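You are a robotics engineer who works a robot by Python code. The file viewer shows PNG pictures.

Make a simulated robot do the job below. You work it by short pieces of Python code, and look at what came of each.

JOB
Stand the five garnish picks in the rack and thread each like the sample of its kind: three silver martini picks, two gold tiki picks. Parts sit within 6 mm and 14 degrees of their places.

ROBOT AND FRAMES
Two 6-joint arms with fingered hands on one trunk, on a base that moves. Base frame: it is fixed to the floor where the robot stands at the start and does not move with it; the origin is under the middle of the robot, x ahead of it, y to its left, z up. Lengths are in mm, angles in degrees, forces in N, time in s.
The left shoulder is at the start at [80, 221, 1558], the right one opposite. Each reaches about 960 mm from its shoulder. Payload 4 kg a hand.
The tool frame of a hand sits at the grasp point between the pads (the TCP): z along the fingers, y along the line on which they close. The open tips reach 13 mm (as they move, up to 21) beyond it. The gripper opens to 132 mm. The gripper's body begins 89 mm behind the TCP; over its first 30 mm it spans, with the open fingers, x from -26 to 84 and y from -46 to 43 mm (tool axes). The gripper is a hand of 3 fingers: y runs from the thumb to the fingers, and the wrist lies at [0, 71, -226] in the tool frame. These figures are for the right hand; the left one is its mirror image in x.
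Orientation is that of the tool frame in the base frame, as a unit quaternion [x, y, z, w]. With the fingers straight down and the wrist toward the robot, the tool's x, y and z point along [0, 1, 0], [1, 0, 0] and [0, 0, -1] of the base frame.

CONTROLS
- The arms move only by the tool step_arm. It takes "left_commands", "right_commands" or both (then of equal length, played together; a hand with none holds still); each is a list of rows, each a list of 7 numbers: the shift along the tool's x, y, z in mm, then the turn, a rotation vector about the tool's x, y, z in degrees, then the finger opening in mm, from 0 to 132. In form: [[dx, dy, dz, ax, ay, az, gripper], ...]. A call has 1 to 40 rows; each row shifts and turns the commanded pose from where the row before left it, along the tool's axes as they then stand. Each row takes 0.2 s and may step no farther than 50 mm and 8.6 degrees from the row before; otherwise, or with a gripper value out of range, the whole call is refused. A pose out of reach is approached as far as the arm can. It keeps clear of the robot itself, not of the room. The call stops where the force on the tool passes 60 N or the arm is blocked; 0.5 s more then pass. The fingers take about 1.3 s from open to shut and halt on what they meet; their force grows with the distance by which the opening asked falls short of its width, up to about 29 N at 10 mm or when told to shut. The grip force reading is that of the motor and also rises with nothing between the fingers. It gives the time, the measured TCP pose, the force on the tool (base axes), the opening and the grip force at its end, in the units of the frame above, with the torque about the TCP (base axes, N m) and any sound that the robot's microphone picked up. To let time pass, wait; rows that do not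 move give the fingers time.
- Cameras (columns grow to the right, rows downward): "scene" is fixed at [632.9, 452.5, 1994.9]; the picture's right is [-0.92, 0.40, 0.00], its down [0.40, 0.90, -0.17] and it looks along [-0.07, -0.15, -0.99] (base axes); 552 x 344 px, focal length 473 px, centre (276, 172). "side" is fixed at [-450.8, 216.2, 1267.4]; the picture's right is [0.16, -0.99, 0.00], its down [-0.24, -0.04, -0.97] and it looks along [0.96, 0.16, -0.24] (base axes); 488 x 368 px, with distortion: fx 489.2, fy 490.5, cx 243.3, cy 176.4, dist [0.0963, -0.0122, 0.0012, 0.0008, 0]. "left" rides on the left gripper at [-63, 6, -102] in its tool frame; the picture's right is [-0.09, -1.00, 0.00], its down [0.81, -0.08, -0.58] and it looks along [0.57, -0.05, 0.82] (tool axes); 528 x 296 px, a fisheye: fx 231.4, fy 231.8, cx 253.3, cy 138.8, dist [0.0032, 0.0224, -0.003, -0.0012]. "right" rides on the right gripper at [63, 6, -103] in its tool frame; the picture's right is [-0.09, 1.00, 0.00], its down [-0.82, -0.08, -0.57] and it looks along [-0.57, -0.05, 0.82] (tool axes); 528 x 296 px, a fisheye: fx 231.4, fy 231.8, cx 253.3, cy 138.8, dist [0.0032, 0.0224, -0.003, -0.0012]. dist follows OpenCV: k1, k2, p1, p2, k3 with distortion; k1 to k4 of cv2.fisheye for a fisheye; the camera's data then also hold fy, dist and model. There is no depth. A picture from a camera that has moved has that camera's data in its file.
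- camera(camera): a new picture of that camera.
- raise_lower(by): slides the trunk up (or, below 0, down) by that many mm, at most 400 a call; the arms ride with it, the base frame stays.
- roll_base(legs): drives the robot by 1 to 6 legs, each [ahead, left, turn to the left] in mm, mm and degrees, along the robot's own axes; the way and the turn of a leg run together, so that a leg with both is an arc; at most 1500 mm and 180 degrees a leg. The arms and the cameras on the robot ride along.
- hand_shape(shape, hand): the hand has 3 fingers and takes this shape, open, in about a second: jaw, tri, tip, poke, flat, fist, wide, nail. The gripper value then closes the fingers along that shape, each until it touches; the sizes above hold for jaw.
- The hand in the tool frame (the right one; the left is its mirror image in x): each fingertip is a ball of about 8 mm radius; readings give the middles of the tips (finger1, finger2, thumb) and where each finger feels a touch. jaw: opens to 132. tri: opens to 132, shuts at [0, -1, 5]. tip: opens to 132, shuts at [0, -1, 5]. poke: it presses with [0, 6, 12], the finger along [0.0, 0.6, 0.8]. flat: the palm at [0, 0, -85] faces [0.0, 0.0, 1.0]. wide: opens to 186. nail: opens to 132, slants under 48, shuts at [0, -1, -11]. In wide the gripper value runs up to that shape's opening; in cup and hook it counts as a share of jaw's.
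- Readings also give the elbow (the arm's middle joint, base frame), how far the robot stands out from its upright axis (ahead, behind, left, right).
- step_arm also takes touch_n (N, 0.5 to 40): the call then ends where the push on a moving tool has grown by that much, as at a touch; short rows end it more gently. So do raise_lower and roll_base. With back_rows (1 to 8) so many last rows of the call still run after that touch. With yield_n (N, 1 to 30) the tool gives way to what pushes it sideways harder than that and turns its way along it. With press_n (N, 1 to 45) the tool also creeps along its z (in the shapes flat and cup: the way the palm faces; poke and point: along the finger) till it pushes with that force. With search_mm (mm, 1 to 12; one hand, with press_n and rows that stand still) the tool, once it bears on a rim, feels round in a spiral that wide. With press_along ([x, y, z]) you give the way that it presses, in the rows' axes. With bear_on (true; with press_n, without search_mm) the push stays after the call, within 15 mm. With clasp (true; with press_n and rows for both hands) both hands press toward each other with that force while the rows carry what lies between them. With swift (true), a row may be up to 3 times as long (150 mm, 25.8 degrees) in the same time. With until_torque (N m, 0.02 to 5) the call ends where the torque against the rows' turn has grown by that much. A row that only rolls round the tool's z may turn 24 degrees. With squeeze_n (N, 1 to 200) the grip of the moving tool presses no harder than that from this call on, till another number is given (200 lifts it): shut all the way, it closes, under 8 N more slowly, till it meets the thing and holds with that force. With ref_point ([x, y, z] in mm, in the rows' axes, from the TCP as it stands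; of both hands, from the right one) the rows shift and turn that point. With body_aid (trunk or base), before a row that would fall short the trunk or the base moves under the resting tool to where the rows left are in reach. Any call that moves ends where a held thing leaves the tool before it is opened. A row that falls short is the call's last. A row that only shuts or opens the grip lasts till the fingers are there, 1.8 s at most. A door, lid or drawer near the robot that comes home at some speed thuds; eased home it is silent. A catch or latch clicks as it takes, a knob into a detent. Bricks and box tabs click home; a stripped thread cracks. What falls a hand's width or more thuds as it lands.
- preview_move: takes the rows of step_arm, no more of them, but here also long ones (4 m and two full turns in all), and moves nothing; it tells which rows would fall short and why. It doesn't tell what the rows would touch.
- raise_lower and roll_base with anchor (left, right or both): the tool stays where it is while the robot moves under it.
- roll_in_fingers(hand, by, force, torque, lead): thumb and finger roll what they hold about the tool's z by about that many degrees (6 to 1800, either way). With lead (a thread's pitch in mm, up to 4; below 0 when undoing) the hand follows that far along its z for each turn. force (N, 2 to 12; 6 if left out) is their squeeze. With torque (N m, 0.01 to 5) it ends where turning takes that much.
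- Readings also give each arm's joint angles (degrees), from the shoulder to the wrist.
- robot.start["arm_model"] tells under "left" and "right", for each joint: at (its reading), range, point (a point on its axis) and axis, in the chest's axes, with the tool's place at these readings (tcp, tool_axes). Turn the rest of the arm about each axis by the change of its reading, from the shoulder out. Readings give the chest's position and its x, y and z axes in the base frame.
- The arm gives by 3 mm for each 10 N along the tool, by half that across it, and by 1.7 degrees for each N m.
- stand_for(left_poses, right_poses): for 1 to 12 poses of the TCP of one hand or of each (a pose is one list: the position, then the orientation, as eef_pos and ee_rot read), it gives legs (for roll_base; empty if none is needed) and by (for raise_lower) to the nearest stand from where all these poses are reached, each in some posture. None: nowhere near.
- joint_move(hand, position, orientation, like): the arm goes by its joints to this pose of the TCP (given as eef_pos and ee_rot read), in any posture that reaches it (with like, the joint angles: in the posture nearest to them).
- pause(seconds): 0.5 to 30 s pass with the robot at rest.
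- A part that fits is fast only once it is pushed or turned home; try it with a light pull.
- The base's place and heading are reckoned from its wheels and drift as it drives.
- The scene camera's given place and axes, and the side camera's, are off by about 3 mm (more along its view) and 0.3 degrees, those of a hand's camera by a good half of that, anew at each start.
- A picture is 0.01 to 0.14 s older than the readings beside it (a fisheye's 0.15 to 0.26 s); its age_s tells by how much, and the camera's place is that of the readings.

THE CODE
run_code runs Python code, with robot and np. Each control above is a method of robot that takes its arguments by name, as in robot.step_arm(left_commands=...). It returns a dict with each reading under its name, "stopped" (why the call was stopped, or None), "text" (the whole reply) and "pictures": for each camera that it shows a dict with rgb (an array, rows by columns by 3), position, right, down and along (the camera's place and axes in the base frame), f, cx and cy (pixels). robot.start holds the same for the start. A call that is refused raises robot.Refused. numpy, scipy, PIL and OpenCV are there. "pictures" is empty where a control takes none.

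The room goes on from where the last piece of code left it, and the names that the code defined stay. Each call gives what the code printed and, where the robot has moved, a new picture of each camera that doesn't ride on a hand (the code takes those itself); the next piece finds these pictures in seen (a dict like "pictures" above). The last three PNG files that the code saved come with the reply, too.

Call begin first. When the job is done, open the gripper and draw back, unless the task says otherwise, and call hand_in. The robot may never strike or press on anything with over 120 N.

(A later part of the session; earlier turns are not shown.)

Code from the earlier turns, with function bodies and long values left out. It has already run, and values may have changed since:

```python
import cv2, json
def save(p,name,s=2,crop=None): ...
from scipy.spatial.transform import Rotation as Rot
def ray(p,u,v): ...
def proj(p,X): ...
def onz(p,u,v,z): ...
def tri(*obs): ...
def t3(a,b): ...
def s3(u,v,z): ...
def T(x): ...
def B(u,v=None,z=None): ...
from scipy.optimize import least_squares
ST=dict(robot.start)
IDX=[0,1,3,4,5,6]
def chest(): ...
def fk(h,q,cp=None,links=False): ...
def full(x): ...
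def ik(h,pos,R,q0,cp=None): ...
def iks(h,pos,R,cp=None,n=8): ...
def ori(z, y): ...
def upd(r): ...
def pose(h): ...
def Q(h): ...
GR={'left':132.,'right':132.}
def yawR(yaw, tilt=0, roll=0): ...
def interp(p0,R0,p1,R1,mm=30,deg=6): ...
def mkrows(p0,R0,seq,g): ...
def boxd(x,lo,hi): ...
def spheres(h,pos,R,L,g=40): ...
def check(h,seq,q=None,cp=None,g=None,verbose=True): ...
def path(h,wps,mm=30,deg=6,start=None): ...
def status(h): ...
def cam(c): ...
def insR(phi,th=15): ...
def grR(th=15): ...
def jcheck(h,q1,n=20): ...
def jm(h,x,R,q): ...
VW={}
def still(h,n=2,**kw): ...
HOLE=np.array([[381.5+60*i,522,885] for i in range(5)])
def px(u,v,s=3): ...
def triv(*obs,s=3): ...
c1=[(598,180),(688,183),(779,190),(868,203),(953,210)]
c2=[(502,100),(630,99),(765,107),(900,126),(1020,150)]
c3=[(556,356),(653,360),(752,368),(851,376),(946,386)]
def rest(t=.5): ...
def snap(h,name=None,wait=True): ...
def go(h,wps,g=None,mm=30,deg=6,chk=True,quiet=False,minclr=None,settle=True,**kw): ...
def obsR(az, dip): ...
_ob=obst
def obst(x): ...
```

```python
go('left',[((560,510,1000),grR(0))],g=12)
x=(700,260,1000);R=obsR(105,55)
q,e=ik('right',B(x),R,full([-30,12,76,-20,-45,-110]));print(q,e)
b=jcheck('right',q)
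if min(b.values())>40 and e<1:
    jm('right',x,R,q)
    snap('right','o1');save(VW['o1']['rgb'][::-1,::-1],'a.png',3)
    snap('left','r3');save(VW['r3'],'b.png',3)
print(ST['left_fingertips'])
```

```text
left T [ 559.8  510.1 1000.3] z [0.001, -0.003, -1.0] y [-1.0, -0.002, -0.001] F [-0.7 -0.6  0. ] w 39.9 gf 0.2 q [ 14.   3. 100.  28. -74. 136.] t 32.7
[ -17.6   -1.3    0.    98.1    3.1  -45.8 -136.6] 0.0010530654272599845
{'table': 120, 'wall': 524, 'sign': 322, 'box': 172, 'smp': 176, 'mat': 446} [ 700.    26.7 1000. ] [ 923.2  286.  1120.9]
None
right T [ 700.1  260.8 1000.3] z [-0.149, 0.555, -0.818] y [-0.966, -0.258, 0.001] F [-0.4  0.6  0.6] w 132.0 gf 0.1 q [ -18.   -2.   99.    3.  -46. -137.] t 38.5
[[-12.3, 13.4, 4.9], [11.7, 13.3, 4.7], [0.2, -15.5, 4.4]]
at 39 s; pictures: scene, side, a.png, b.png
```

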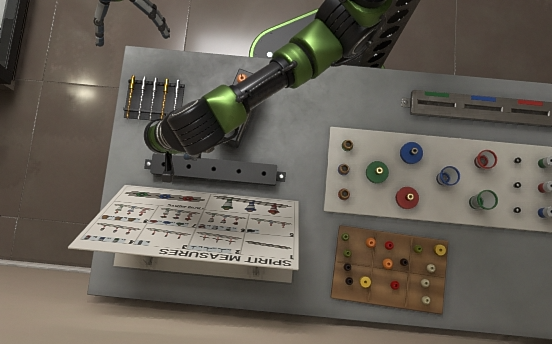

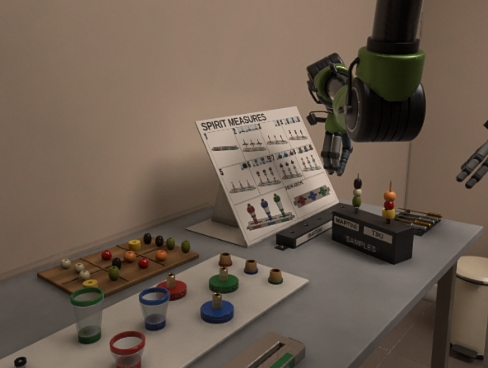

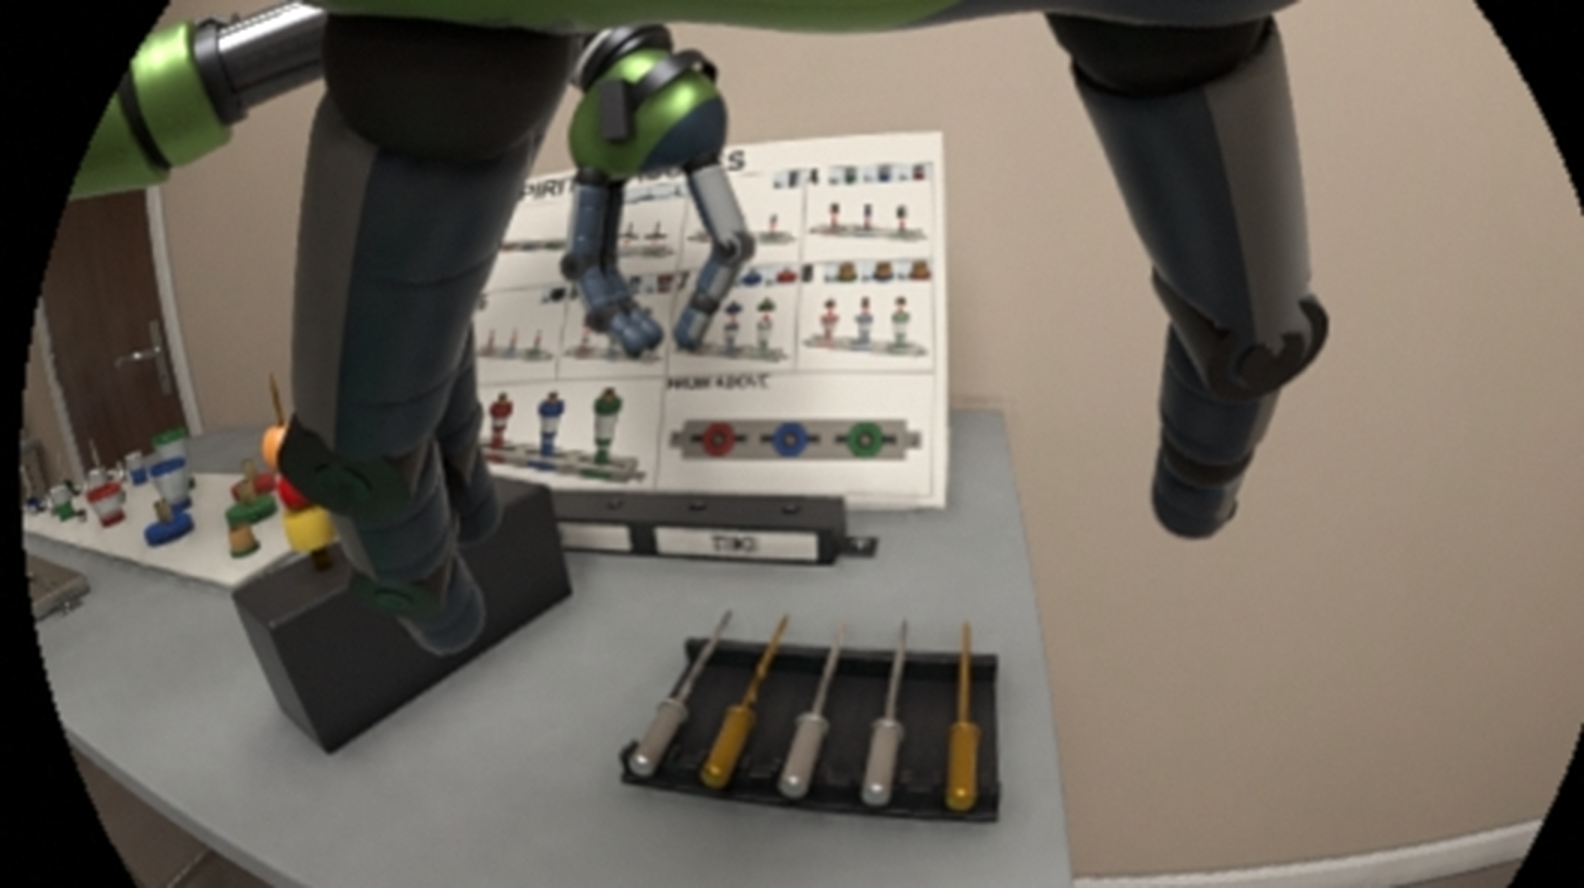

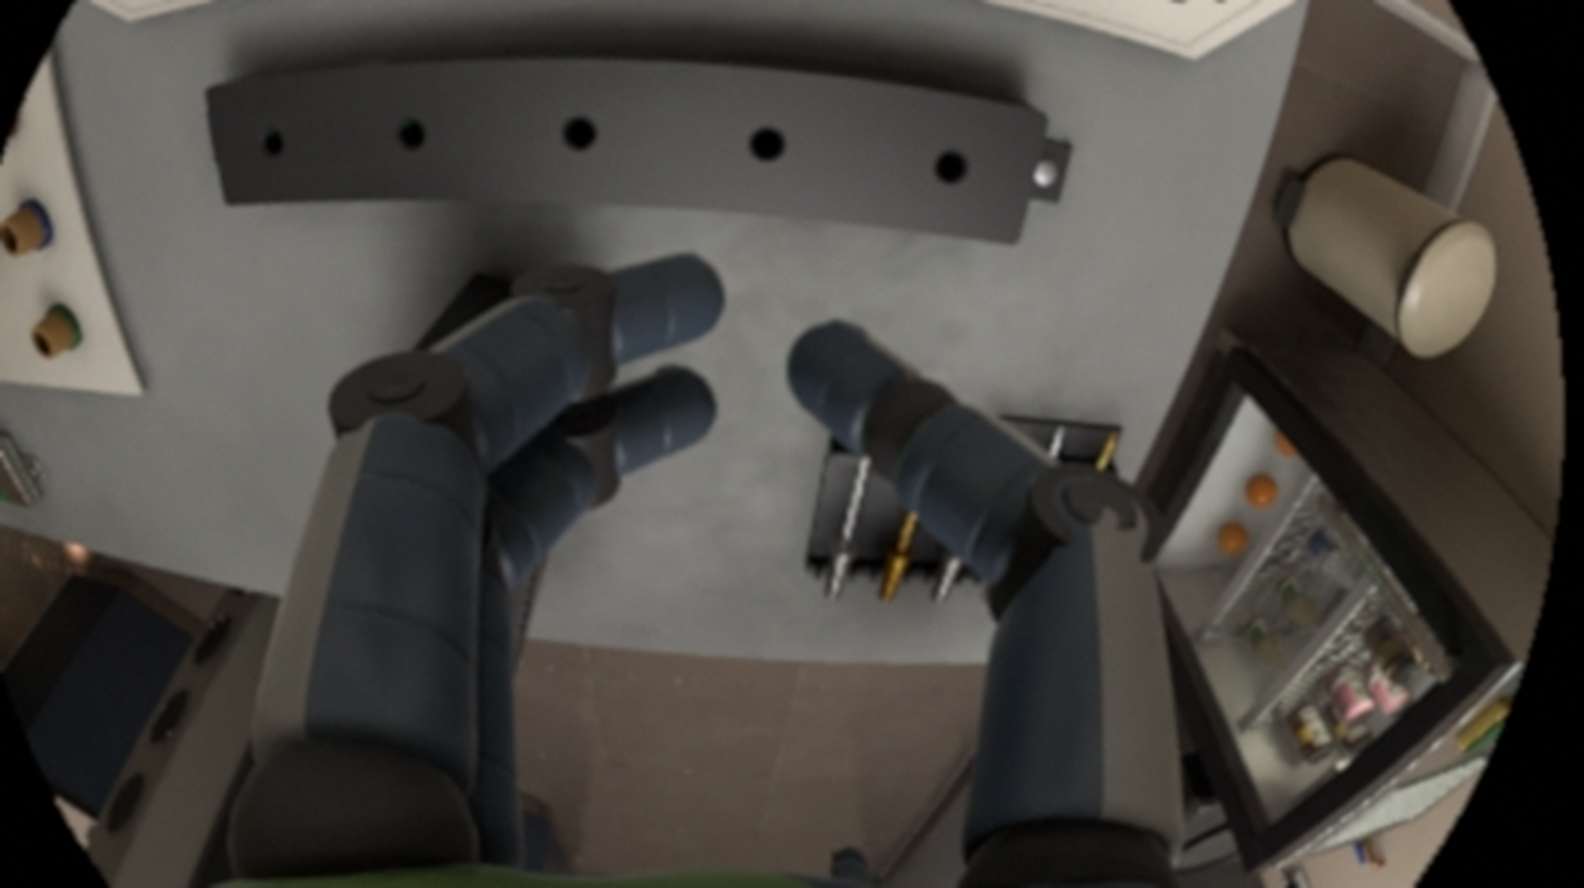

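```python
ims=[]
for sh in ['tip','tri','nail']:
    upd(robot.hand_shape(shape=sh,hand='left'))
    GR['left']=12; still('left',8); rest(); print(sh,ST['left_fingertips'],ST['left_gripper_width'])
    a=snap('right');b=snap('left')
    A=cv2.resize(a['rgb'][::-1,::-1][20:140,160:280],(592,592),interpolation=cv2.INTER_CUBIC)
    Bb=cv2.resize(b['rgb'],None,fx=2,fy=2,interpolation=cv2.INTER_CUBIC)
    ims.append(np.hstack([A,Bb]))
for n,i in zip('abc',ims): save(i,n+'.png',1)
```

```text
tip [[-12.0, 14.0, 4.9], [12.5, 14.0, 5.2], [-0.3, -15.0, 3.9]] 12.1
tri [[-11.7, 14.1, 4.6], [12.0, 13.8, 4.7], [1.2, -15.0, 4.9]] 10.3
nail [[-11.6, 14.0, -10.7], [12.4, 13.6, -11.4], [0.4, -14.7, -12.3]] 11.8
at 58 s; pictures: scene, side, a.png, b.png, c.png
```

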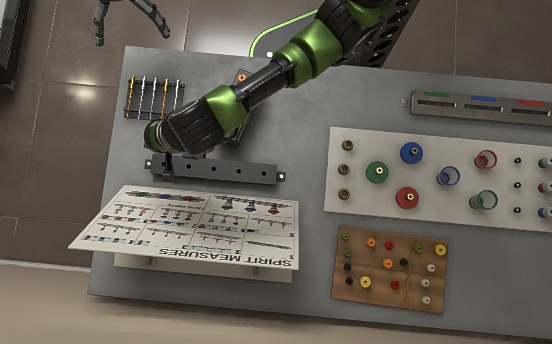

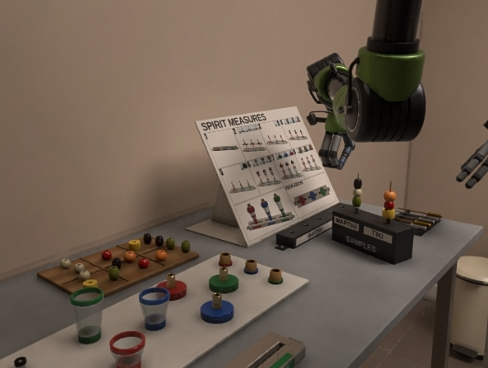

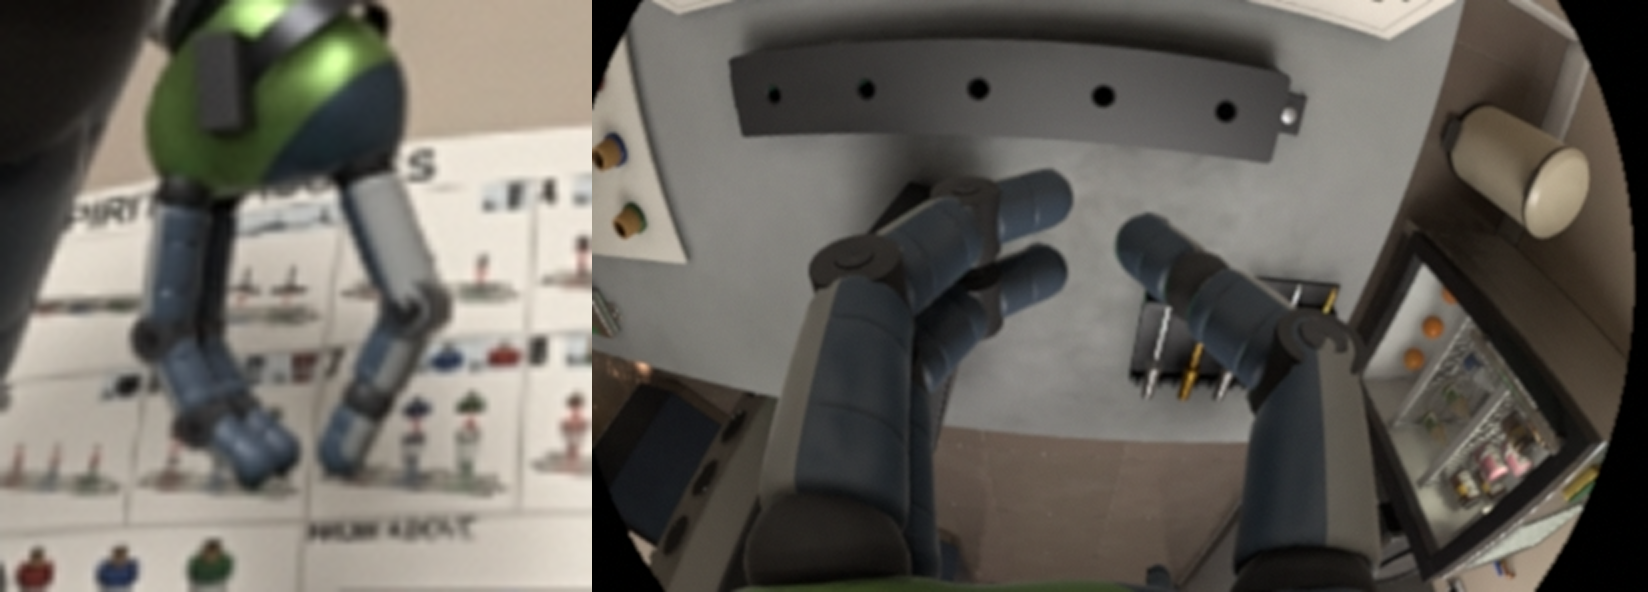

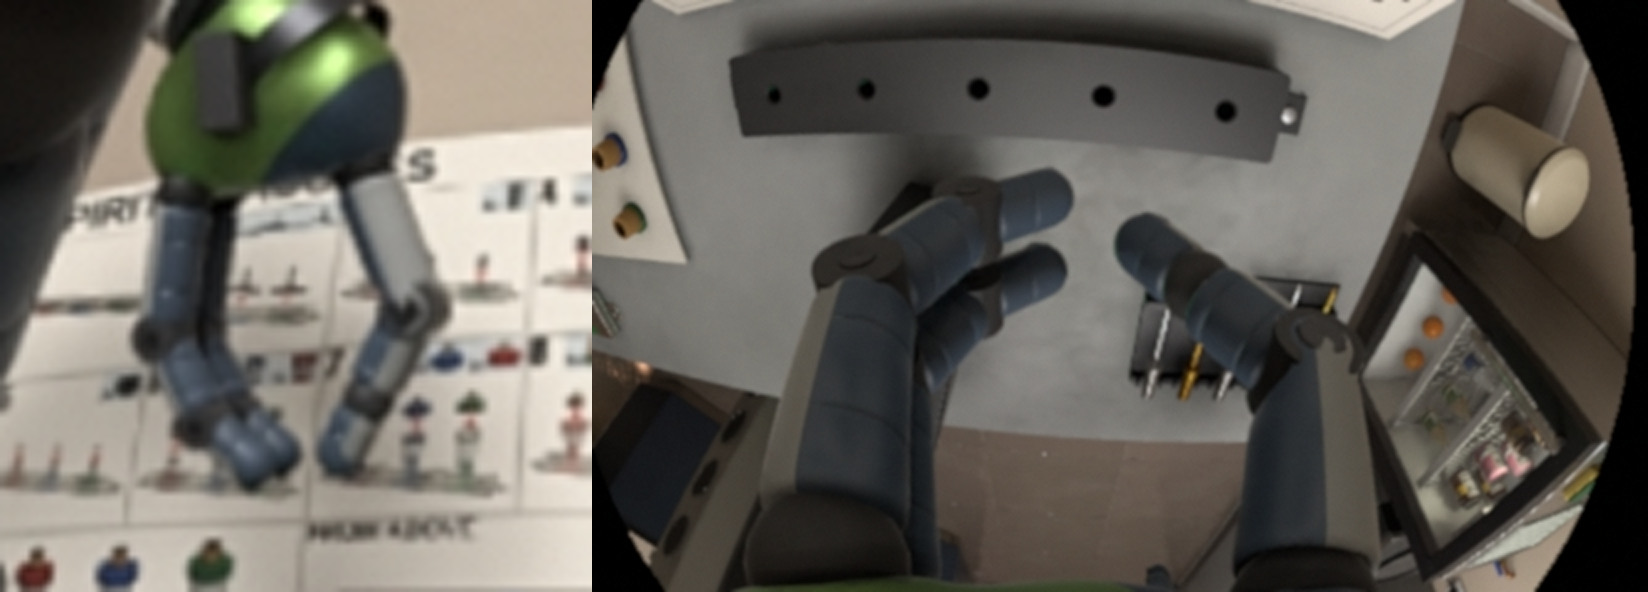

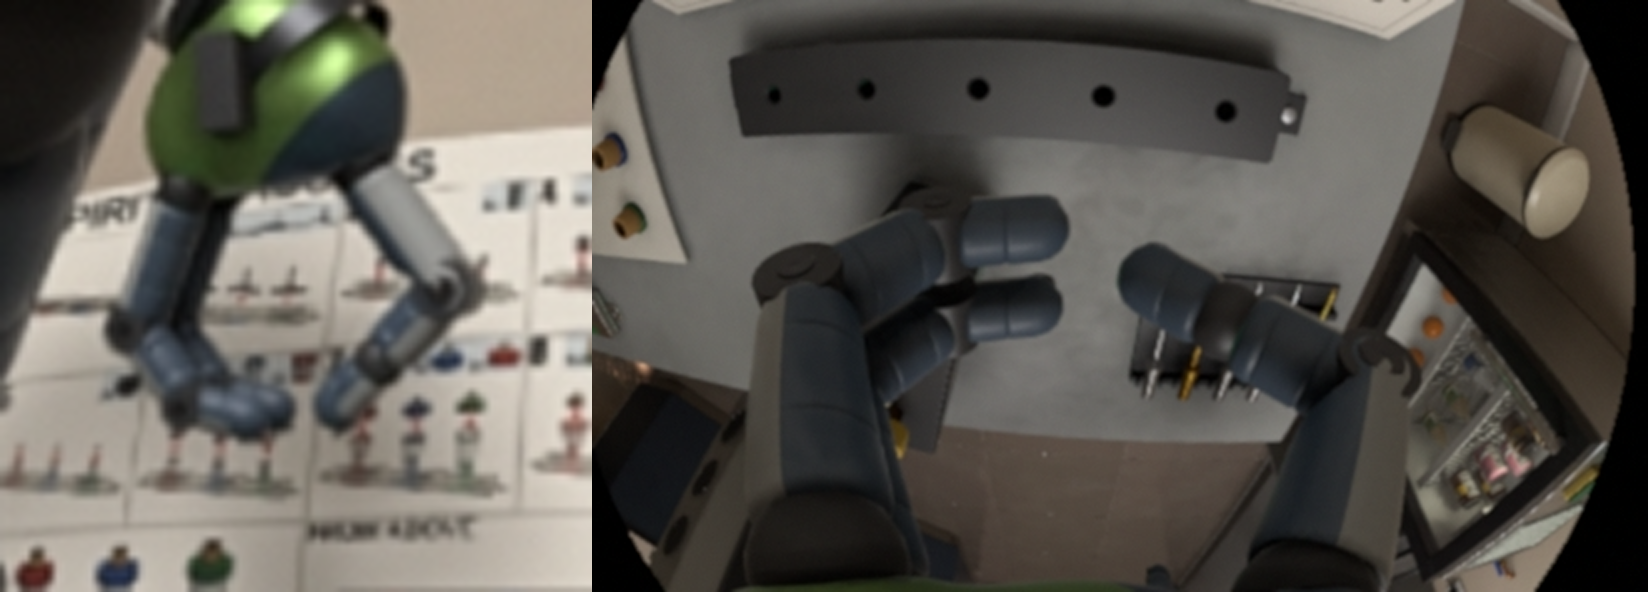

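```python
upd(robot.hand_shape(shape='jaw',hand='left'));GR['left']=132
views=[('c1',(600,530,940),grR(0)),('c2',(500,530,990),yawR(-160)),('c3',(560,530,990),insR(50,70)),('c4',(560,540,1030),insR(30,40)),('c5',(540,535,1010),insR(15,25)),('c6',(420,535,1000),insR(25,30)),('c7',(400,530,1000),insR(50,60))]
q=Q('left');st=pose('left')
for n,x,R in views:
    seq=path('left',[(x,R)],start=st);print(n,end=' ');e,b,q=check('left',seq,q=q,g=60);st=seq[-1]
```

```text
c1 ikerr 0.0 {'table': 66, 'wall': 228, 'sign': 57, 'box': 72, 'smp': 81, 'mat': 228} 
 qend [ 13.  10.  81.  29. -62. 132.] min [ 13.   6.  81.  28. -70. 132.] max [ 14.  10.  93.  29. -62. 135.] maxstep 6.0
c2 ikerr 0.0 {'table': 78, 'wall': 228, 'sign': 64, 'box': 63, 'smp': 65, 'mat': 226} 
 qend [ 20.  -3. 105.  20. -67. 149.] min [ 14.  -3.  88.  20. -67. 137.] max [ 20.   7. 105.  26. -64. 149.] maxstep 6.0
c3 ikerr 0.0 {'table': 111, 'wall': 235, 'sign': 68, 'box': 68, 'smp': 68, 'mat': 227} 
 qend [ 18.   1.  99.  40. -80.  85.] min [ 18.  -3.  99.  22. -80.  85.] max [ 20.   1. 104.  40. -67. 143.] maxstep 6.0
c4 ikerr 0.0 {'table': 117, 'wall': 258, 'sign': 69, 'box': 112, 'smp': 62, 'mat': 220} 
 qend [ 28.  -7. 102.  59. -80.  41.] min [ 20.  -7. 101.  42. -80.  41.] max [ 28.  -1. 103.  59. -78.  79.] maxstep 8.0
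c5 ikerr 0.0 {'table': 128, 'wall': 229, 'sign': 65, 'box': 91, 'smp': 45, 'mat': 170} 
 qend [ 39.  -5.  88.  71. -93.   9.] min [ 31.  -7.  88.  63. -93.   9.] max [ 39.  -5. 100.  71. -82.  32.] maxstep 8.0
c6 ikerr 0.0 {'table': 118, 'wall': 236, 'sign': 63, 'box': 73, 'smp': 42, 'mat': 143} 
 qend [  57.  -14.   98.   66. -102.    9.] min [  42.  -14.   91.   66. -102.    9.] max [ 57.  -7.  98.  70. -95.  10.] maxstep 4.0
c7 ikerr 0.0 {'table': 117, 'wall': 264, 'sign': 65, 'box': 73, 'smp': 54, 'mat': 152} 
 qend [ 44. -17. 115.  48. -89.  59.] min [ 44. -18. 101.  48. -99.  16.] max [ 56. -15. 115.  64. -89.  59.] maxstep 8.0
at 59 s; pictures: scene, side
```

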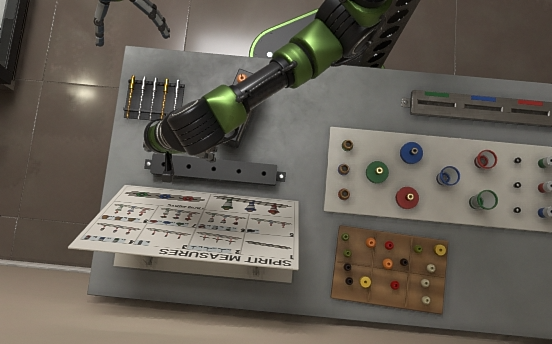

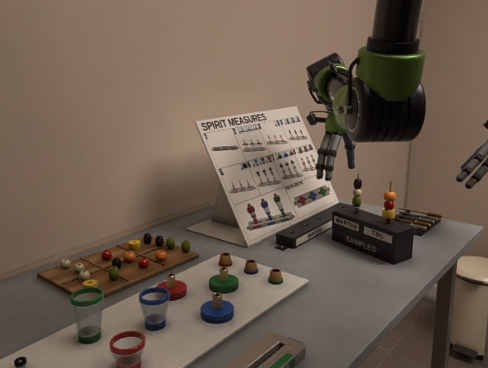

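```python
GR['left']=90
for n,x,R in views:
    go('left',[(x,R)],minclr=20);snap('left',n)
    if n in('c4','c5'): snap('right','o_'+n)
def mont(ims,cols,s=1.5):
    ims=[cv2.resize(i,None,fx=s,fy=s,interpolation=cv2.INTER_CUBIC) for i in ims]
    while len(ims)%cols: ims.append(np.zeros_like(ims[0]))
    return np.vstack([np.hstack(ims[i:i+cols]) for i in range(0,len(ims),cols)])
save(mont([VW[n]['rgb'] for n,_,_ in views]+[VW['o_c5']['rgb'][::-1,::-1]],2),'a.png',1)
```

```text
left T [599.4 530.4 941. ] z [-0.002, 0.004, -1.0] y [-1.0, -0.0, 0.002] F [ 0.6 -0.5  0.5] w 88.3 gf 0.1 q [ 13.  10.  82.  28. -63. 132.] t 61.1
left T [500.2 531.4 988. ] z [-0.003, -0.001, -1.0] y [-0.942, -0.335, 0.003] F [0.7 0.  0.5] w 88.8 gf 0.1 q [ 20.  -3. 105.  20. -67. 149.] t 63.5
left T [561.2 528.1 990.1] z [0.223, 0.265, -0.938] y [-0.766, 0.643, -0.0] F [ 0.6  0.6 -0.1] w 88.8 gf 0.1 q [ 18.  -0. 100.  40. -80.  85.] t 67.3
left T [ 559.1  540.8 1030.8] z [0.665, 0.378, -0.643] y [-0.501, 0.865, -0.009] F [ 0.1  0.5 -0.3] w 88.8 gf 0.2 q [ 29.  -8. 103.  59. -80.  41.] t 70.0
left T [ 538.4  535.9 1010.4] z [0.876, 0.235, -0.421] y [-0.259, 0.966, 0.0] F [ 0.7 -0.2  0.1] w 88.8 gf 0.1 q [ 39.  -5.  89.  71. -94.   9.] t 72.9
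left T [ 421.5  533.  1000.5] z [0.783, 0.368, -0.502] y [-0.422, 0.906, 0.005] F [ 0.8  0.4 -0.2] w 88.8 gf 0.0 q [  57.  -14.   99.   65. -102.    9.] t 75.8
left T [399.9 529.7 999.8] z [0.321, 0.382, -0.867] y [-0.766, 0.643, -0.001] F [-1.   0.4 -0.5] w 88.8 gf 0.0 q [ 44. -18. 115.  48. -89.  59.] t 78.8
at 79 s; pictures: scene, side, a.png
```

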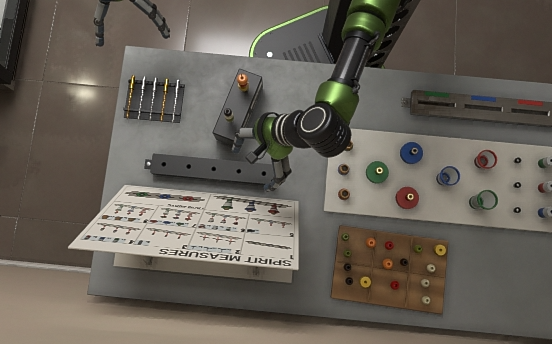

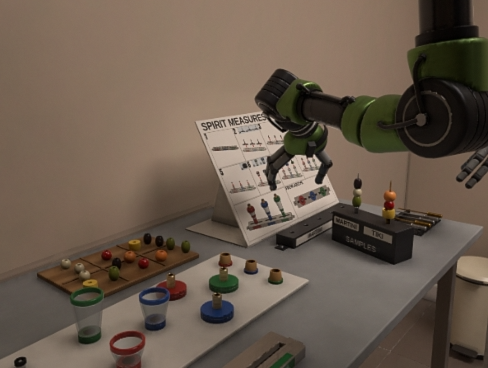

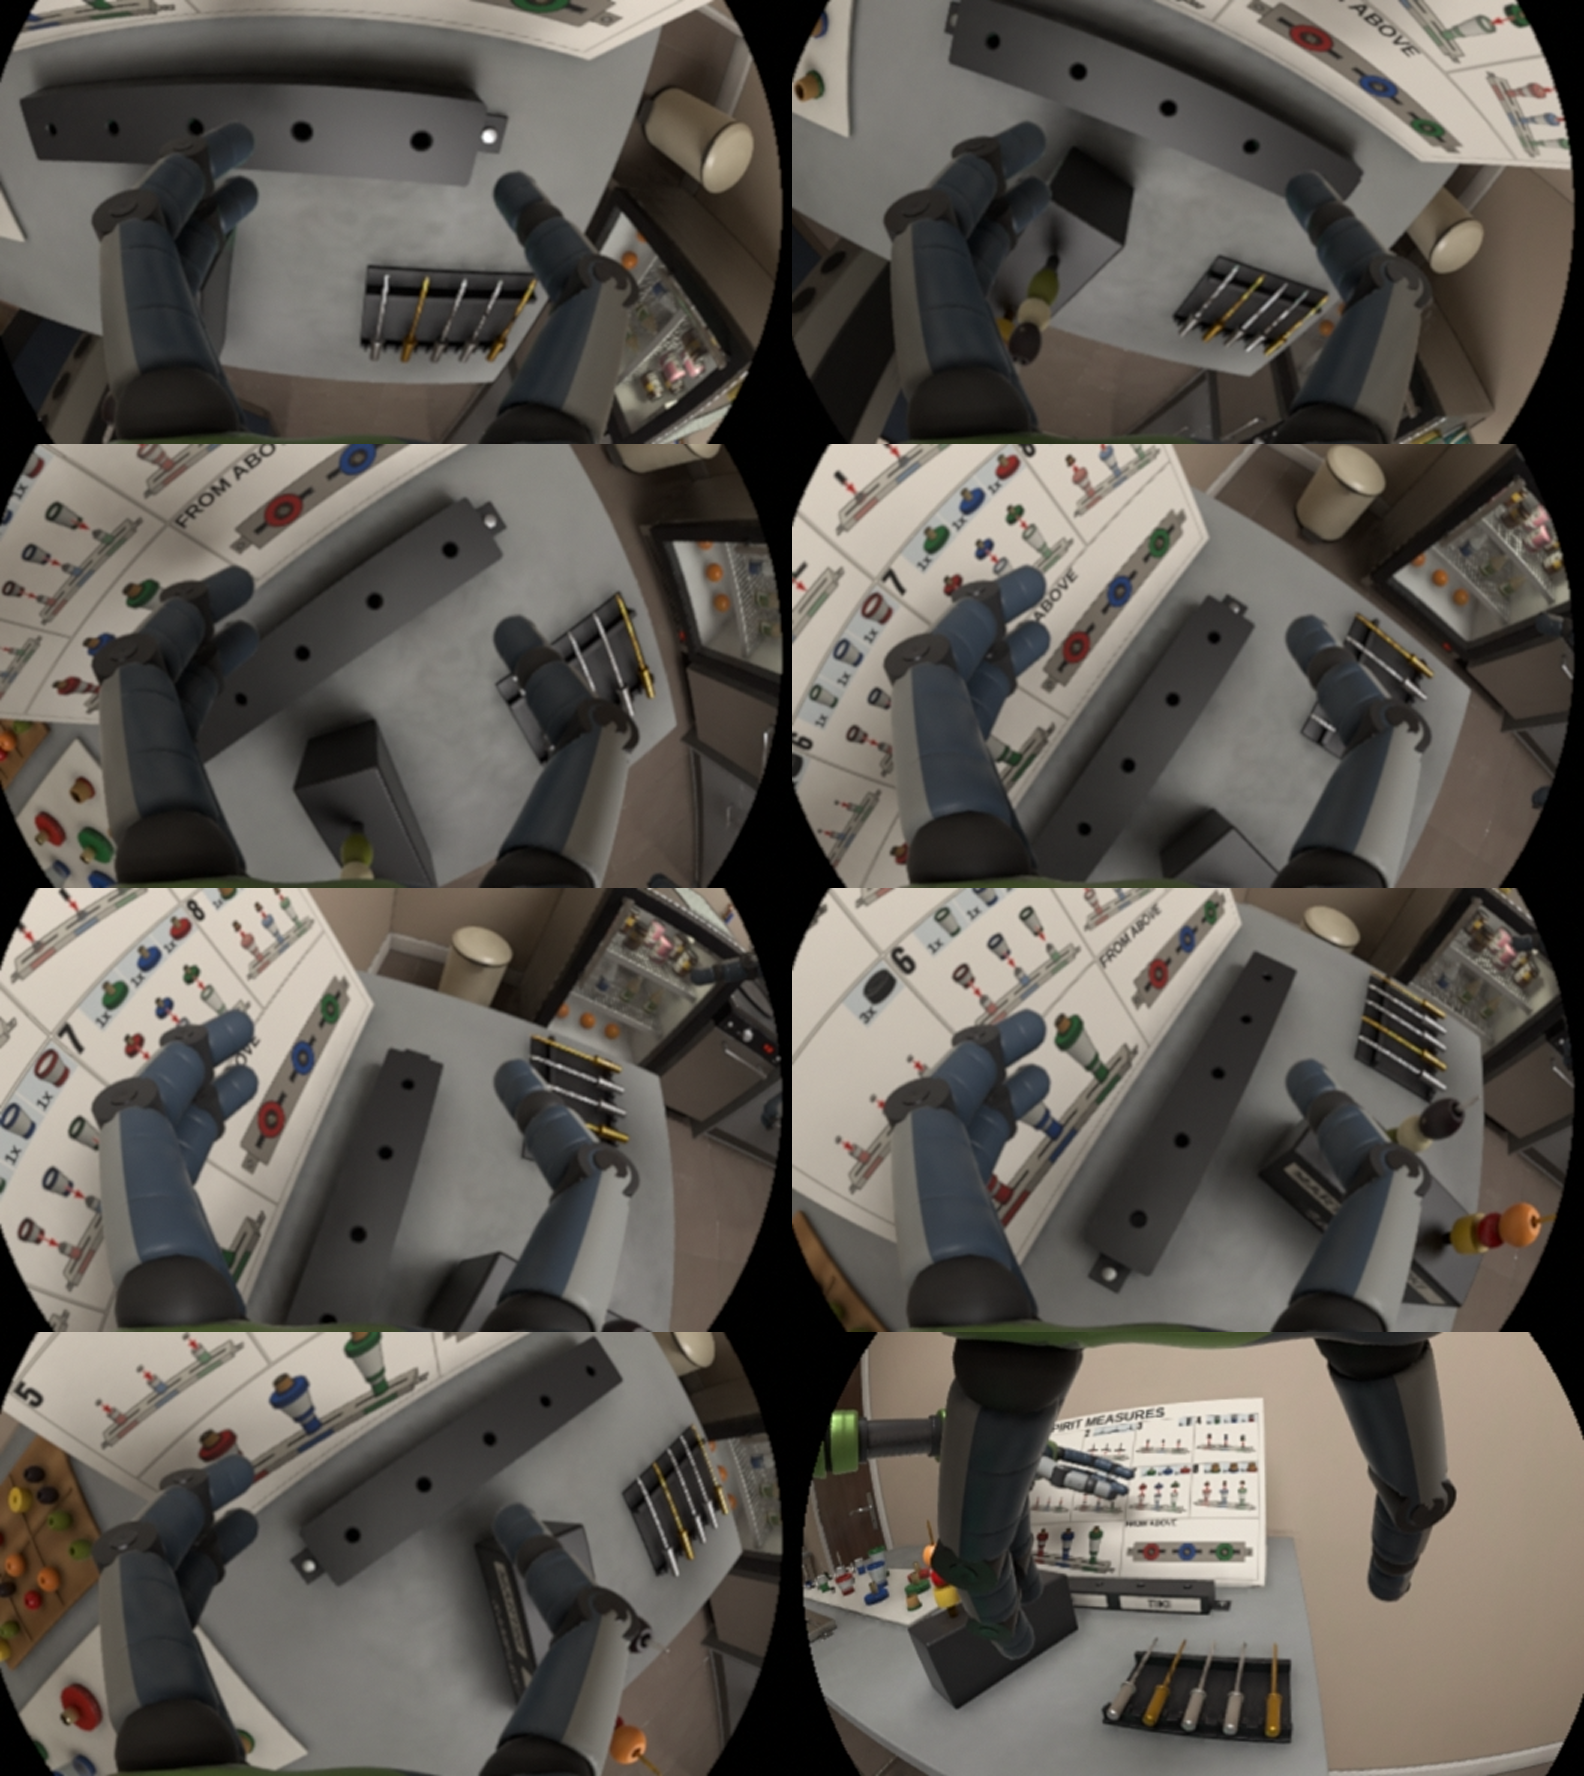

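```python
def darkc(p,u,v,r=9):
    g=p['rgb'].astype(float).mean(2)
    for it in range(3):
        yy,xx=np.mgrid[:g.shape[0],:g.shape[1]];d=np.hypot(xx-u,yy-v)
        bg=np.median(g[(d>r)&(d<r+2)]);mn=np.percentile(g[d<r],3)
        w=np.clip((bg-g)/(bg-mn)*2-.5,0,1)*(d<=r)
        u,v=(w*xx).sum()/w.sum(),(w*yy).sum()/w.sum()
    return u,v,2*np.sqrt(w.sum()/np.pi)
init={'c1':(0,0,{3:(302,131),4:(421,141)}),'c2':(792,0,{0:(993,41),1:(1078,72),2:(1168,108),3:(1251,146)}),
'c3':(0,444,{1:(240,699),2:(302,653),3:(375,601),4:(450,549)}),'c4':(792,444,{1:(1084,829),2:(1128,765),3:(1173,699),4:(1214,637)}),
'c5':(0,888,{2:(358,1234),3:(385,1153),4:(408,1084)}),'c6':(792,888,{0:(1138,1219),1:(1182,1140),2:(1218,1073)}),'c7':(0,1332,{0:(353,1535),1:(424,1484),2:(490,1439)})}
OB=[]
for n,(ox,oy,d) in init.items():
    for i,(u,v) in d.items(): OB.append((n,i,*darkc(VW[n],*px(u-ox,v-oy,1.5))))
for n,d in {'r1':{3:(490,242),4:(696,252)},'r2':{1:(349,159),2:(538,157),3:(759,167),4:(976,195)},'r3':{1:(412,134),2:(580,133),3:(767,143),4:(951,167)}}.items():
    for i,(u,v) in d.items(): OB.append((n,i,*darkc(VW[n],*px(u,v))))
def corr(p,c):
    # c: camera offset (tool mm, tool rotvec deg)
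    R=p['tcp'][1];o=dict(p);o['position']=np.array(p['position'])+R@c[:3]
    M=R@Rot.from_rotvec(np.radians(c[3:6])).as_matrix()@R.T
    for k in('right','down','along'): o[k]=M@np.array(p[k])
    return o
def res(x):
    H=x[6:21].reshape(5,3)
    return np.r_[np.concatenate([proj(corr(VW[n],x[:6]),B(H[i]))-[u,v] for n,i,u,v,_ in OB]),x[:3]/2*.5,x[3:6]/.2*.5]
s=least_squares(res,np.r_[np.zeros(6),HOLE.ravel()])
np.set_printoptions(precision=2)
print(s.x[:6]);print(s.x[6:].reshape(5,3));print('rms',s.fun[:-6].std(), 'sd',np.sqrt(np.diag(np.linalg.inv(s.jac.T@s.jac)))[:9]*s.fun[:-6].std())
for o,e in zip(OB,s.fun[:-6].reshape(-1,2)): print(o[0],o[1],e,'dia %.1f'%(o[4]*np.linalg.norm(VW[o[0]]['position']-B(HOLE[o[1]]))/231.4))
for n in ['c1','c4','c6','r1']:
    p=VW[n];R=p['tcp'][1];print(R.T@(p['position']-p['tcp'][0]),R.T@p['along'])
```

```text
[-0.44 -2.25 -0.29  0.05  0.1  -0.11]
[[383.82 526.25 885.68]
 [443.79 525.94 883.93]
 [503.61 526.1  883.97]
 [563.77 526.27 883.86]
 [623.66 526.38 884.36]]
rms 0.44830280210544804 sd [0.53 0.53 0.53 0.11 0.13 0.09 0.45 0.39 1.16]
c1 3 [-0.81  0.54] dia 10.3
c1 4 [-0.24  0.63] dia 10.3
c2 0 [ 0.17 -0.21] dia 9.7
c2 1 [1.01 0.2 ] dia 10.5
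c2 2 [0.5  0.11] dia 10.4
c2 3 [ 0.35 -0.16] dia 9.8
c3 1 [-0.12 -0.42] dia 8.8
c3 2 [-0.12 -0.53] dia 10.0
c3 3 [-0.03 -0.65] dia 10.4
c3 4 [-0.34 -0.74] dia 10.3
c4 1 [0.22 0.27] dia 10.0
c4 2 [0.15 0.45] dia 10.4
c4 3 [0.07 0.4 ] dia 10.0
c4 4 [-0.1   0.19] dia 9.4
c5 2 [ 0.47 -0.14] dia 10.4
c5 3 [ 0.26 -0.22] dia 9.6
c5 4 [ 0.04 -0.4 ] dia 8.5
c6 0 [-0.11 -0.56] dia 11.0
c6 1 [-0.   -0.21] dia 9.8
c6 2 [-0.24 -0.4 ] dia 8.8
c7 0 [-0.07  0.85] dia 10.2
c7 1 [0.09 1.07] dia 10.2
c7 2 [0.03 0.85] dia 9.5
r1 3 [0.7  0.42] dia 10.1
r1 4 [0.45 0.43] dia 10.8
r2 1 [-0.43 -0.72] dia 9.2
r2 2 [-0.33 -0.75] dia 10.4
r2 3 [-0.18 -0.8 ] dia 10.8
r2 4 [-0.34 -0.74] dia 10.3
r3 1 [-0.47  0.32] dia 9.3
r3 2 [-0.18  0.42] dia 10.3
r3 3 [-0.04  0.3 ] dia 10.5
r3 4 [-0.12  0.33] dia 10.2
[ -63.49    4.49 -100.25] [ 0.57 -0.05  0.82]
[ -64.17    5.76 -101.07] [ 0.57 -0.05  0.82]
[ -64.4     7.07 -100.78] [ 0.57 -0.05  0.82]
[ -63.61    4.93 -102.6 ] [ 0.57 -0.05  0.82]
at 79 s; pictures: none, as the robot has not moved
```

```python
names=['p4','r1','r2','r3','c1','c2','c3','c4','c5','c6','c7']
def camR(p): return np.stack([p['right'],p['down'],p['along']],1)
offs=np.array([VW[n]['tcp'][1].T@(VW[n]['position']-VW[n]['tcp'][0]) for n in names]);rots=Rot.from_matrix([VW[n]['tcp'][1].T@camR(VW[n]) for n in names])
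print(offs.mean(0),offs.std(0));Rm=rots.mean();print(np.degrees((Rm.inv()*rots).as_rotvec()).std(0));print(np.round(Rm.as_matrix(),3).tolist())
def fromtcp(p):
    o=dict(p);t,R=p['tcp'];o['position']=t+R@offs.mean(0);M=R@Rm.as_matrix();o['right'],o['down'],o['along']=M.T;return o
def res2(x):
    H=x[6:21].reshape(5,3)
    return np.r_[np.concatenate([proj(corr(fromtcp(VW[n]),x[:6]),B(H[i]))-[u,v] for n,i,u,v,_ in OB]),x[:3]/2*.5,x[3:6]/.2*.5]
s2=least_squares(res2,np.r_[np.zeros(6),HOLE.ravel()]);print(s2.x[:6],s2.fun[:-6].std())
for i in range(4):
    r=rest();p=cam('left');print(r['left_eef_pos'],r['left_ee_rot'],p['position'],r['left_joint angles'],r['chest position'])
for i in range(4):
    robot.step_arm(left_commands=[[0,0,-3,0,0,0,90],[0,0,0,0,0,0,90],[0,0,3,0,0,0,90]]);r=rest();p=cam('left');print(r['left_eef_pos'],r['left_ee_rot'],p['position'],r['left_joint angles'],r['chest position'],darkc(p,*px(424,1484-1332,1.5)))
```

```text
[ -64.15    5.56 -101.54] [0.68 0.84 1.15]
[0.06 0.07 0.07]
[[-0.092, 0.815, 0.572], [-0.996, -0.075, -0.054], [-0.001, -0.575, 0.818]]
[ 0.08 -1.   -1.54 -0.09  0.09 -0.27] 0.4605930369307402
[606.1, 270.3, 999.8] [-0.177, 0.95, 0.046, 0.254] [ 609.7  279.1 1119.8] [44.4, -17.8, 0.0, 115.2, 48.1, -89.3, 58.5] [205.4, -109.0, 1558.4]
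[606.2, 270.3, 999.8] [-0.177, 0.95, 0.046, 0.254] [ 609.7  279.1 1119.9] [44.4, -17.8, 0.0, 115.2, 48.1, -89.3, 58.5] [205.4, -109.0, 1558.4]
[606.2, 270.3, 999.8] [-0.177, 0.95, 0.046, 0.254] [ 609.8  279.1 1119.9] [44.4, -17.8, 0.0, 115.2, 48.1, -89.3, 58.5] [205.4, -109.0, 1558.4]
[606.2, 270.3, 999.8] [-0.177, 0.95, 0.046, 0.254] [ 609.7  279.1 1119.9] [44.4, -17.8, 0.0, 115.2, 48.1, -89.3, 58.5] [205.4, -109.0, 1558.4]
[605.8, 270.6, 999.4] [-0.177, 0.95, 0.047, 0.254] [ 609.4  279.3 1119.5] [44.5, -17.9, 0.0, 115.1, 48.1, -89.3, 58.4] [205.4, -109.0, 1558.4] (np.float64(282.57697412076976), np.float64(101.11851360318514), np.float64(9.844169668407718))
[604.6, 271.2, 998.3] [-0.177, 0.95, 0.046, 0.254] [ 608.7  279.3 1119.4] [44.6, -17.9, 0.0, 115.0, 48.1, -89.3, 58.3] [205.4, -109.0, 1558.4] (np.float64(282.95324294101204), np.float64(100.91675985462678), np.float64(9.896646387037256))
[604.8, 270.1, 999.3] [-0.177, 0.95, 0.047, 0.254] [ 608.4  277.6 1119.6] [44.5, -17.9, 0.0, 115.1, 48.1, -89.3, 58.4] [205.4, -109.0, 1558.4] (np.float64(282.3441860465116), np.float64(100.6142270861833), np.float64(9.745423348682253))
[605.7, 271.4, 998.5] [-0.177, 0.95, 0.047, 0.254] [ 608.6  278.5 1118.3] [44.4, -17.9, 0.0, 115.0, 48.0, -89.2, 58.4] [205.4, -109.0, 1558.4] (np.float64(282.147309704281), np.float64(101.21333404505178), np.float64(9.844972569211926))
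at 88 s; pictures: scene, side
```

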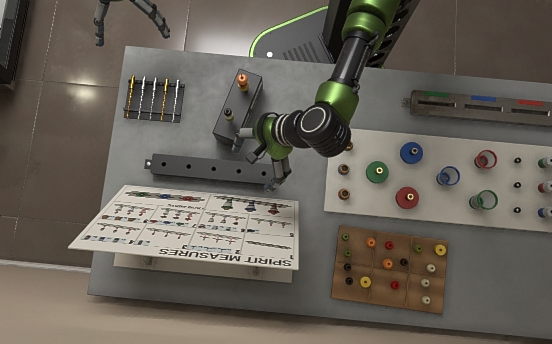

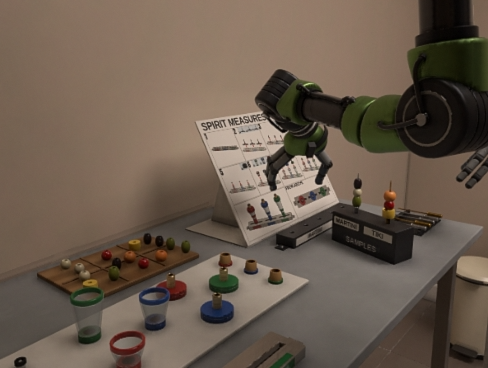

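```python
OFF={'left':offs.mean(0)};RM={'left':Rm.as_matrix()};CC={'left':np.zeros(6)}
def fuse(p,c=None,h='left'):
    t,R=p['tcp'];Rc=camR(p)@RM[h].T
    Rf=Rot.from_matrix([R,Rc]).mean().as_matrix()
    tf=(t+(p['position']-Rf@OFF[h]))/2
    c=CC[h] if c is None else c
    o=dict(p);o['tcp']=(tf,Rf);o['position']=tf+Rf@(OFF[h]+c[:3]);M=Rf@Rot.from_rotvec(np.radians(c[3:6])).as_matrix()@RM[h]
    o['right'],o['down'],o['along']=M.T;return o
def res3(x):
    H=x[6:9]+np.outer(np.arange(5),[60,x[9],0])
    return np.r_[np.concatenate([proj(fuse(VW[n],x[:6]),B(H[i]))-[u,v] for n,i,u,v,_ in OB]),x[:3]/2*.5,x[3:6]/.2*.5]
s3_=least_squares(res3,np.r_[np.zeros(6),HOLE[0],0]);print(s3_.x,s3_.fun[:-6].std())
CC['left']=s3_.x[:6];HOLE=s3_.x[6:9]+np.outer(np.arange(5),[60,s3_.x[9],0]);print(OFF['left']+CC['left'][:3])
def over(p,pts=(),sph=(),lines=(),s=4,crop=None,gain=1):
    im=cv2.resize(np.clip(p['rgb']*float(gain),0,255).astype(np.uint8),None,fx=s,fy=s,interpolation=cv2.INTER_CUBIC)
    f=lambda X:tuple(int(round(a)) for a in (proj(p,X)+.5)*s-.5)
    for X in pts: cv2.drawMarker(im,f(X),(255,0,255),cv2.MARKER_CROSS,9,1)
    for X,r in sph:
        d=X-p['position'];L=np.linalg.norm(d);d=d/L;a=np.cross(d,[.3,.5,.8]);a/=np.linalg.norm(a);b=np.cross(d,a)
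        cv2.polylines(im,[np.array([f(X+r*(a*np.cos(t)+b*np.sin(t))) for t in np.linspace(0,6.283,40)])],True,(0,255,0),1)
    for L in lines: cv2.polylines(im,[np.array([f(X) for X in L])],False,(0,255,255),1)
    if crop: im=im[crop[1]*s:crop[3]*s,crop[0]*s:crop[2]*s]
    return im
p=fuse(VW['r3']);t,R=p['tcp']
save(over(p,sph=[(t+R@np.array(a),8) for a in [[-12.3,13.4,4.9],[11.7,13.3,4.7],[0.2,-15.5,4.4]]],s=8,crop=(180,70,320,170),gain=1.5),'a.png',1)
def triv(*obs,s=3):
    X,e=tri(*[(fuse(VW[n]),*px(u,v,s)) for n,u,v in obs]);return T(X),e
c4=[(533,537),(630,543),(729,550),(827,557),(925,563)];c5=[(652,782),(729,788),(807,791),(879,790),(950,790)]
t3_=[(545,77),(662,77),(782,88),(899,101),(1010,118)];t4=[(544,256),(646,257),(753,268),(857,276),(958,288)]
e3=[(565,452),(654,460),(744,468),(835,473),(923,479)];e4=[(535,641),(628,652),(722,659),(816,663),(906,667)]
for i in range(5):
    print('collar',*triv(('p2',*c2[i]),('p3',*c3[i]),('p4',*c4[i]),('r1',*c5[i])),'tip',*triv(('p3',*t3_[i]),('p4',*t4[i])),'end',*triv(('p3',*e3[i]),('p4',*e4[i])))
print('tray base',*triv(('p3',514,93),('p4',511,280),('r1',622,587)),*triv(('p3',1032,140),('p4',982,318),('r1',1009,604)))
print('rail',*triv(('p3',501,172),('p4',495,347),('r1',616,652)),*triv(('p3',1033,220),('p4',990,386),('r1',1011,665)))
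```

```text
[ -0.51  -1.51  -1.15  -0.06   0.15  -0.21 382.51 525.51 884.51   0.25] 0.39123030951143006
[ -64.66    4.05 -102.69]
collar [616.46 343.12 876.54] [0.17 0.35 0.22 0.24] tip [617.91 421.63 881.62] [0.25 0.25] end [618.28 313.25 883.28] [0.23 0.23]
collar [644.79 344.79 877.99] [0.39 0.15 0.14 0.36] tip [645.42 422.68 883.99] [0. 0.] end [645.73 312.86 882.96] [0.08 0.08]
collar [672.58 345.75 879.27] [0.7  0.41 0.09 0.5 ] tip [672.44 422.01 882.47] [0.11 0.11] end [672.77 314.33 885.11] [0.01 0.01]
collar [700.25 345.16 878.47] [0.38 0.14 0.2  0.15] tip [699.05 422.51 883.22] [0.07 0.07] end [700.05 313.87 883.8 ] [0.13 0.13]
collar [728.15 344.83 879.1 ] [0.53 0.16 0.56 0.38] tip [727.41 422.64 879.86] [0.1 0.1] end [728.31 311.79 881.35] [0.44 0.44]
tray base [602.63 414.71 860.17] [0.6  0.3  0.46] [742.79 415.26 859.53] [0.37 0.26 0.14]
rail [602.81 395.92 872.71] [0.6  0.25 0.36] [743.16 396.11 871.94] [0.62 0.36 0.29]
at 88 s; pictures: a.png
```

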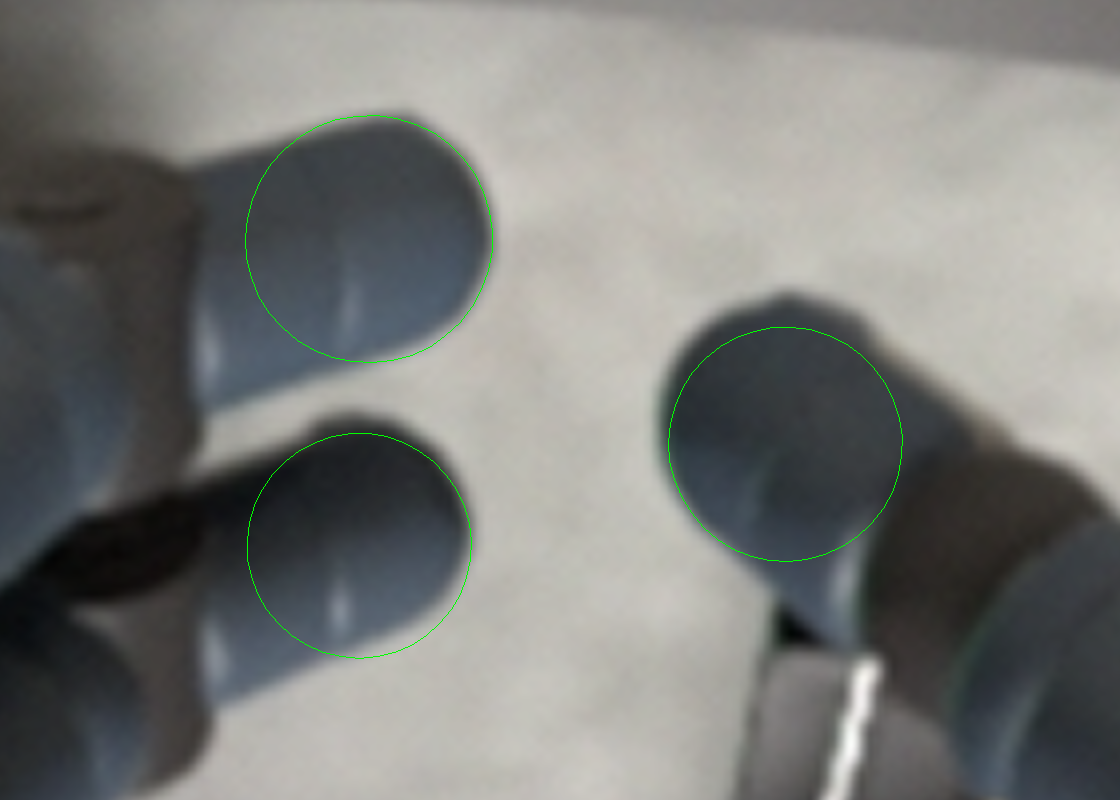

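```python
print('box top R',*triv(('r2',531,487),('c2',(1125-792)*2,246*2),('c3',380*2,(760-444)*2)))
print('box bot R',*triv(('r2',583,358),('c2',(1133-792)*2,190*2),('c3',375*2,(721-444)*2)))
print('box bot L',*triv(('r2',437,314),('c2',(1074-792)*2,148*2),('c3',310*2,(741-444)*2)))
print('box top L',T(onz(fuse(VW['c3']),*px(294*2,(789-444)*2),924)))
print('sign BR',*triv(('r2',1249,70),('r1',999,117),('c1',589*2,59*2),('c4',(1209-792)*2,(538-444)*2)))
go('right',[((820,250,1000),obsR(130,55))])
go('left',[((560,510,1020),insR(80,80)),((640,400,1000),grR(0)),((635,365,915),grR(0))],g=100,minclr=15);snap('left','p5')
go('left',[((710,365,915),grR(0))],minclr=15);snap('left','p6')
snap('right','o2')
def pickline(i,z=878): return [B(616.5+28*i,v,z) for v in np.linspace(313,423,12)]
for n,f in [('p5','a'),('p6','b')]: save(over(fuse(VW[n]),lines=[pickline(i) for i in range(5)],s=5,crop=(110,0,420,190)),f+'.png',1)
save(VW['o2']['rgb'][::-1,::-1],'c.png',3)
```

```text
box top R [509.83 448.76 928.29] [1.56 1.18 2.7 ]
box bot R [508.   446.85 860.79] [1.25 0.66 0.86]
box bot L [453.63 461.7  860.3 ] [1.16 0.15 1.1 ]
box top L [450.17 461.48 924.  ]
sign BR [712.82 582.46 866.99] [0.41 0.31 0.5  0.19]
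ikerr 37.9 {'table': 120, 'wall': 537, 'sign': 323, 'box': 197, 'smp': 203, 'mat': 472} 
 qend [  -5.   19.   75.   27.  -55. -172.] min [ -13.    3.   75.   13.  -55. -172.] max [  -5.   19.   94.   29.  -47. -149.] maxstep 12.0
Traceback (most recent call last):
  File "code22", line 7, in <module>
    go('right',[((820,250,1000),obsR(130,55))])
    ~~^^^^^^^^^^^^^^^^^^^^^^^^^^^^^^^^^^^^^^^^^
  File "code13", line 8, in go
    check(h,seq); raise RuntimeError('ik/clearance')
                  ^^^^^^^^^^^^^^^^^^^^^^^^^^^^^^^^^^
RuntimeError: ik/clearance
at 88 s; pictures: none, as the robot has not moved
```

```python
go('right',[((790,200,1060),obsR(105,55))])
x=(820,250,1020);R=obsR(130,55)
q,e=ik('right',B(x),R,full([-5,19,75,-150,55,0]));print(q,e)
b=jcheck('right',q)
assert min(b.values())>40 and e<1
jm('right',x,R,q)
go('left',[((560,510,1020),insR(80,80)),((640,400,1000),grR(0)),((635,365,915),grR(0))],g=100,minclr=15);snap('left','p5')
go('left',[((710,365,915),grR(0))],minclr=15);snap('left','p6')
snap('right','o2')
def pickline(i,z=878): return [B(616.5+28*i,v,z) for v in np.linspace(313,423,12)]
for n,f in [('p5','a'),('p6','b')]: save(over(fuse(VW[n]),lines=[pickline(i) for i in range(5)],s=5,crop=(110,0,420,190)),f+'.png',1)
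save(VW['o2']['rgb'][::-1,::-1],'c.png',3)
```

```text
right T [ 789.68  198.29 1060.1 ] z [-0.15, 0.553, -0.819] y [-0.966, -0.257, 0.003] F [ 0.42 -0.34  0.1 ] w 132.0 gf 0.0 q [  -2.    4.  102.   17.  -58. -154.] t 89.8
[  -1.48   20.78    0.     72.83 -140.82   58.77   -6.73] 1.1285096445217083e-09
{'table': 142, 'wall': 493, 'sign': 349, 'box': 291, 'smp': 287, 'mat': 556} [ 788.4   187.95 1020.  ] [ 976.96  307.46 1190.34]
None
right T [ 820.7   251.53 1020.2 ] z [-0.367, 0.443, -0.818] y [-0.769, -0.64, -0.002] F [ 0.32  0.86 -0.1 ] w 132.0 gf 0.0 q [  -1.   20.   74. -141.   59.   -6.] t 94.4
left T [636.05 363.27 915.5 ] z [-0.004, 0.005, -1.0] y [-1.0, 0.005, 0.004] F [-0.07  0.53  0.  ] w 98.3 gf 0.0 q [-10.   2.  88.  15. -52. 155.] t 98.4
left T [708.53 365.04 917.3 ] z [0.006, -0.001, -1.0] y [-1.0, -0.004, -0.006] F [-0.6  -0.56  0.9 ] w 98.3 gf 0.1 q [-12.  12.  74.  14. -48. 158.] t 100.6
at 102 s; pictures: scene, side, a.png, b.png, c.png
```

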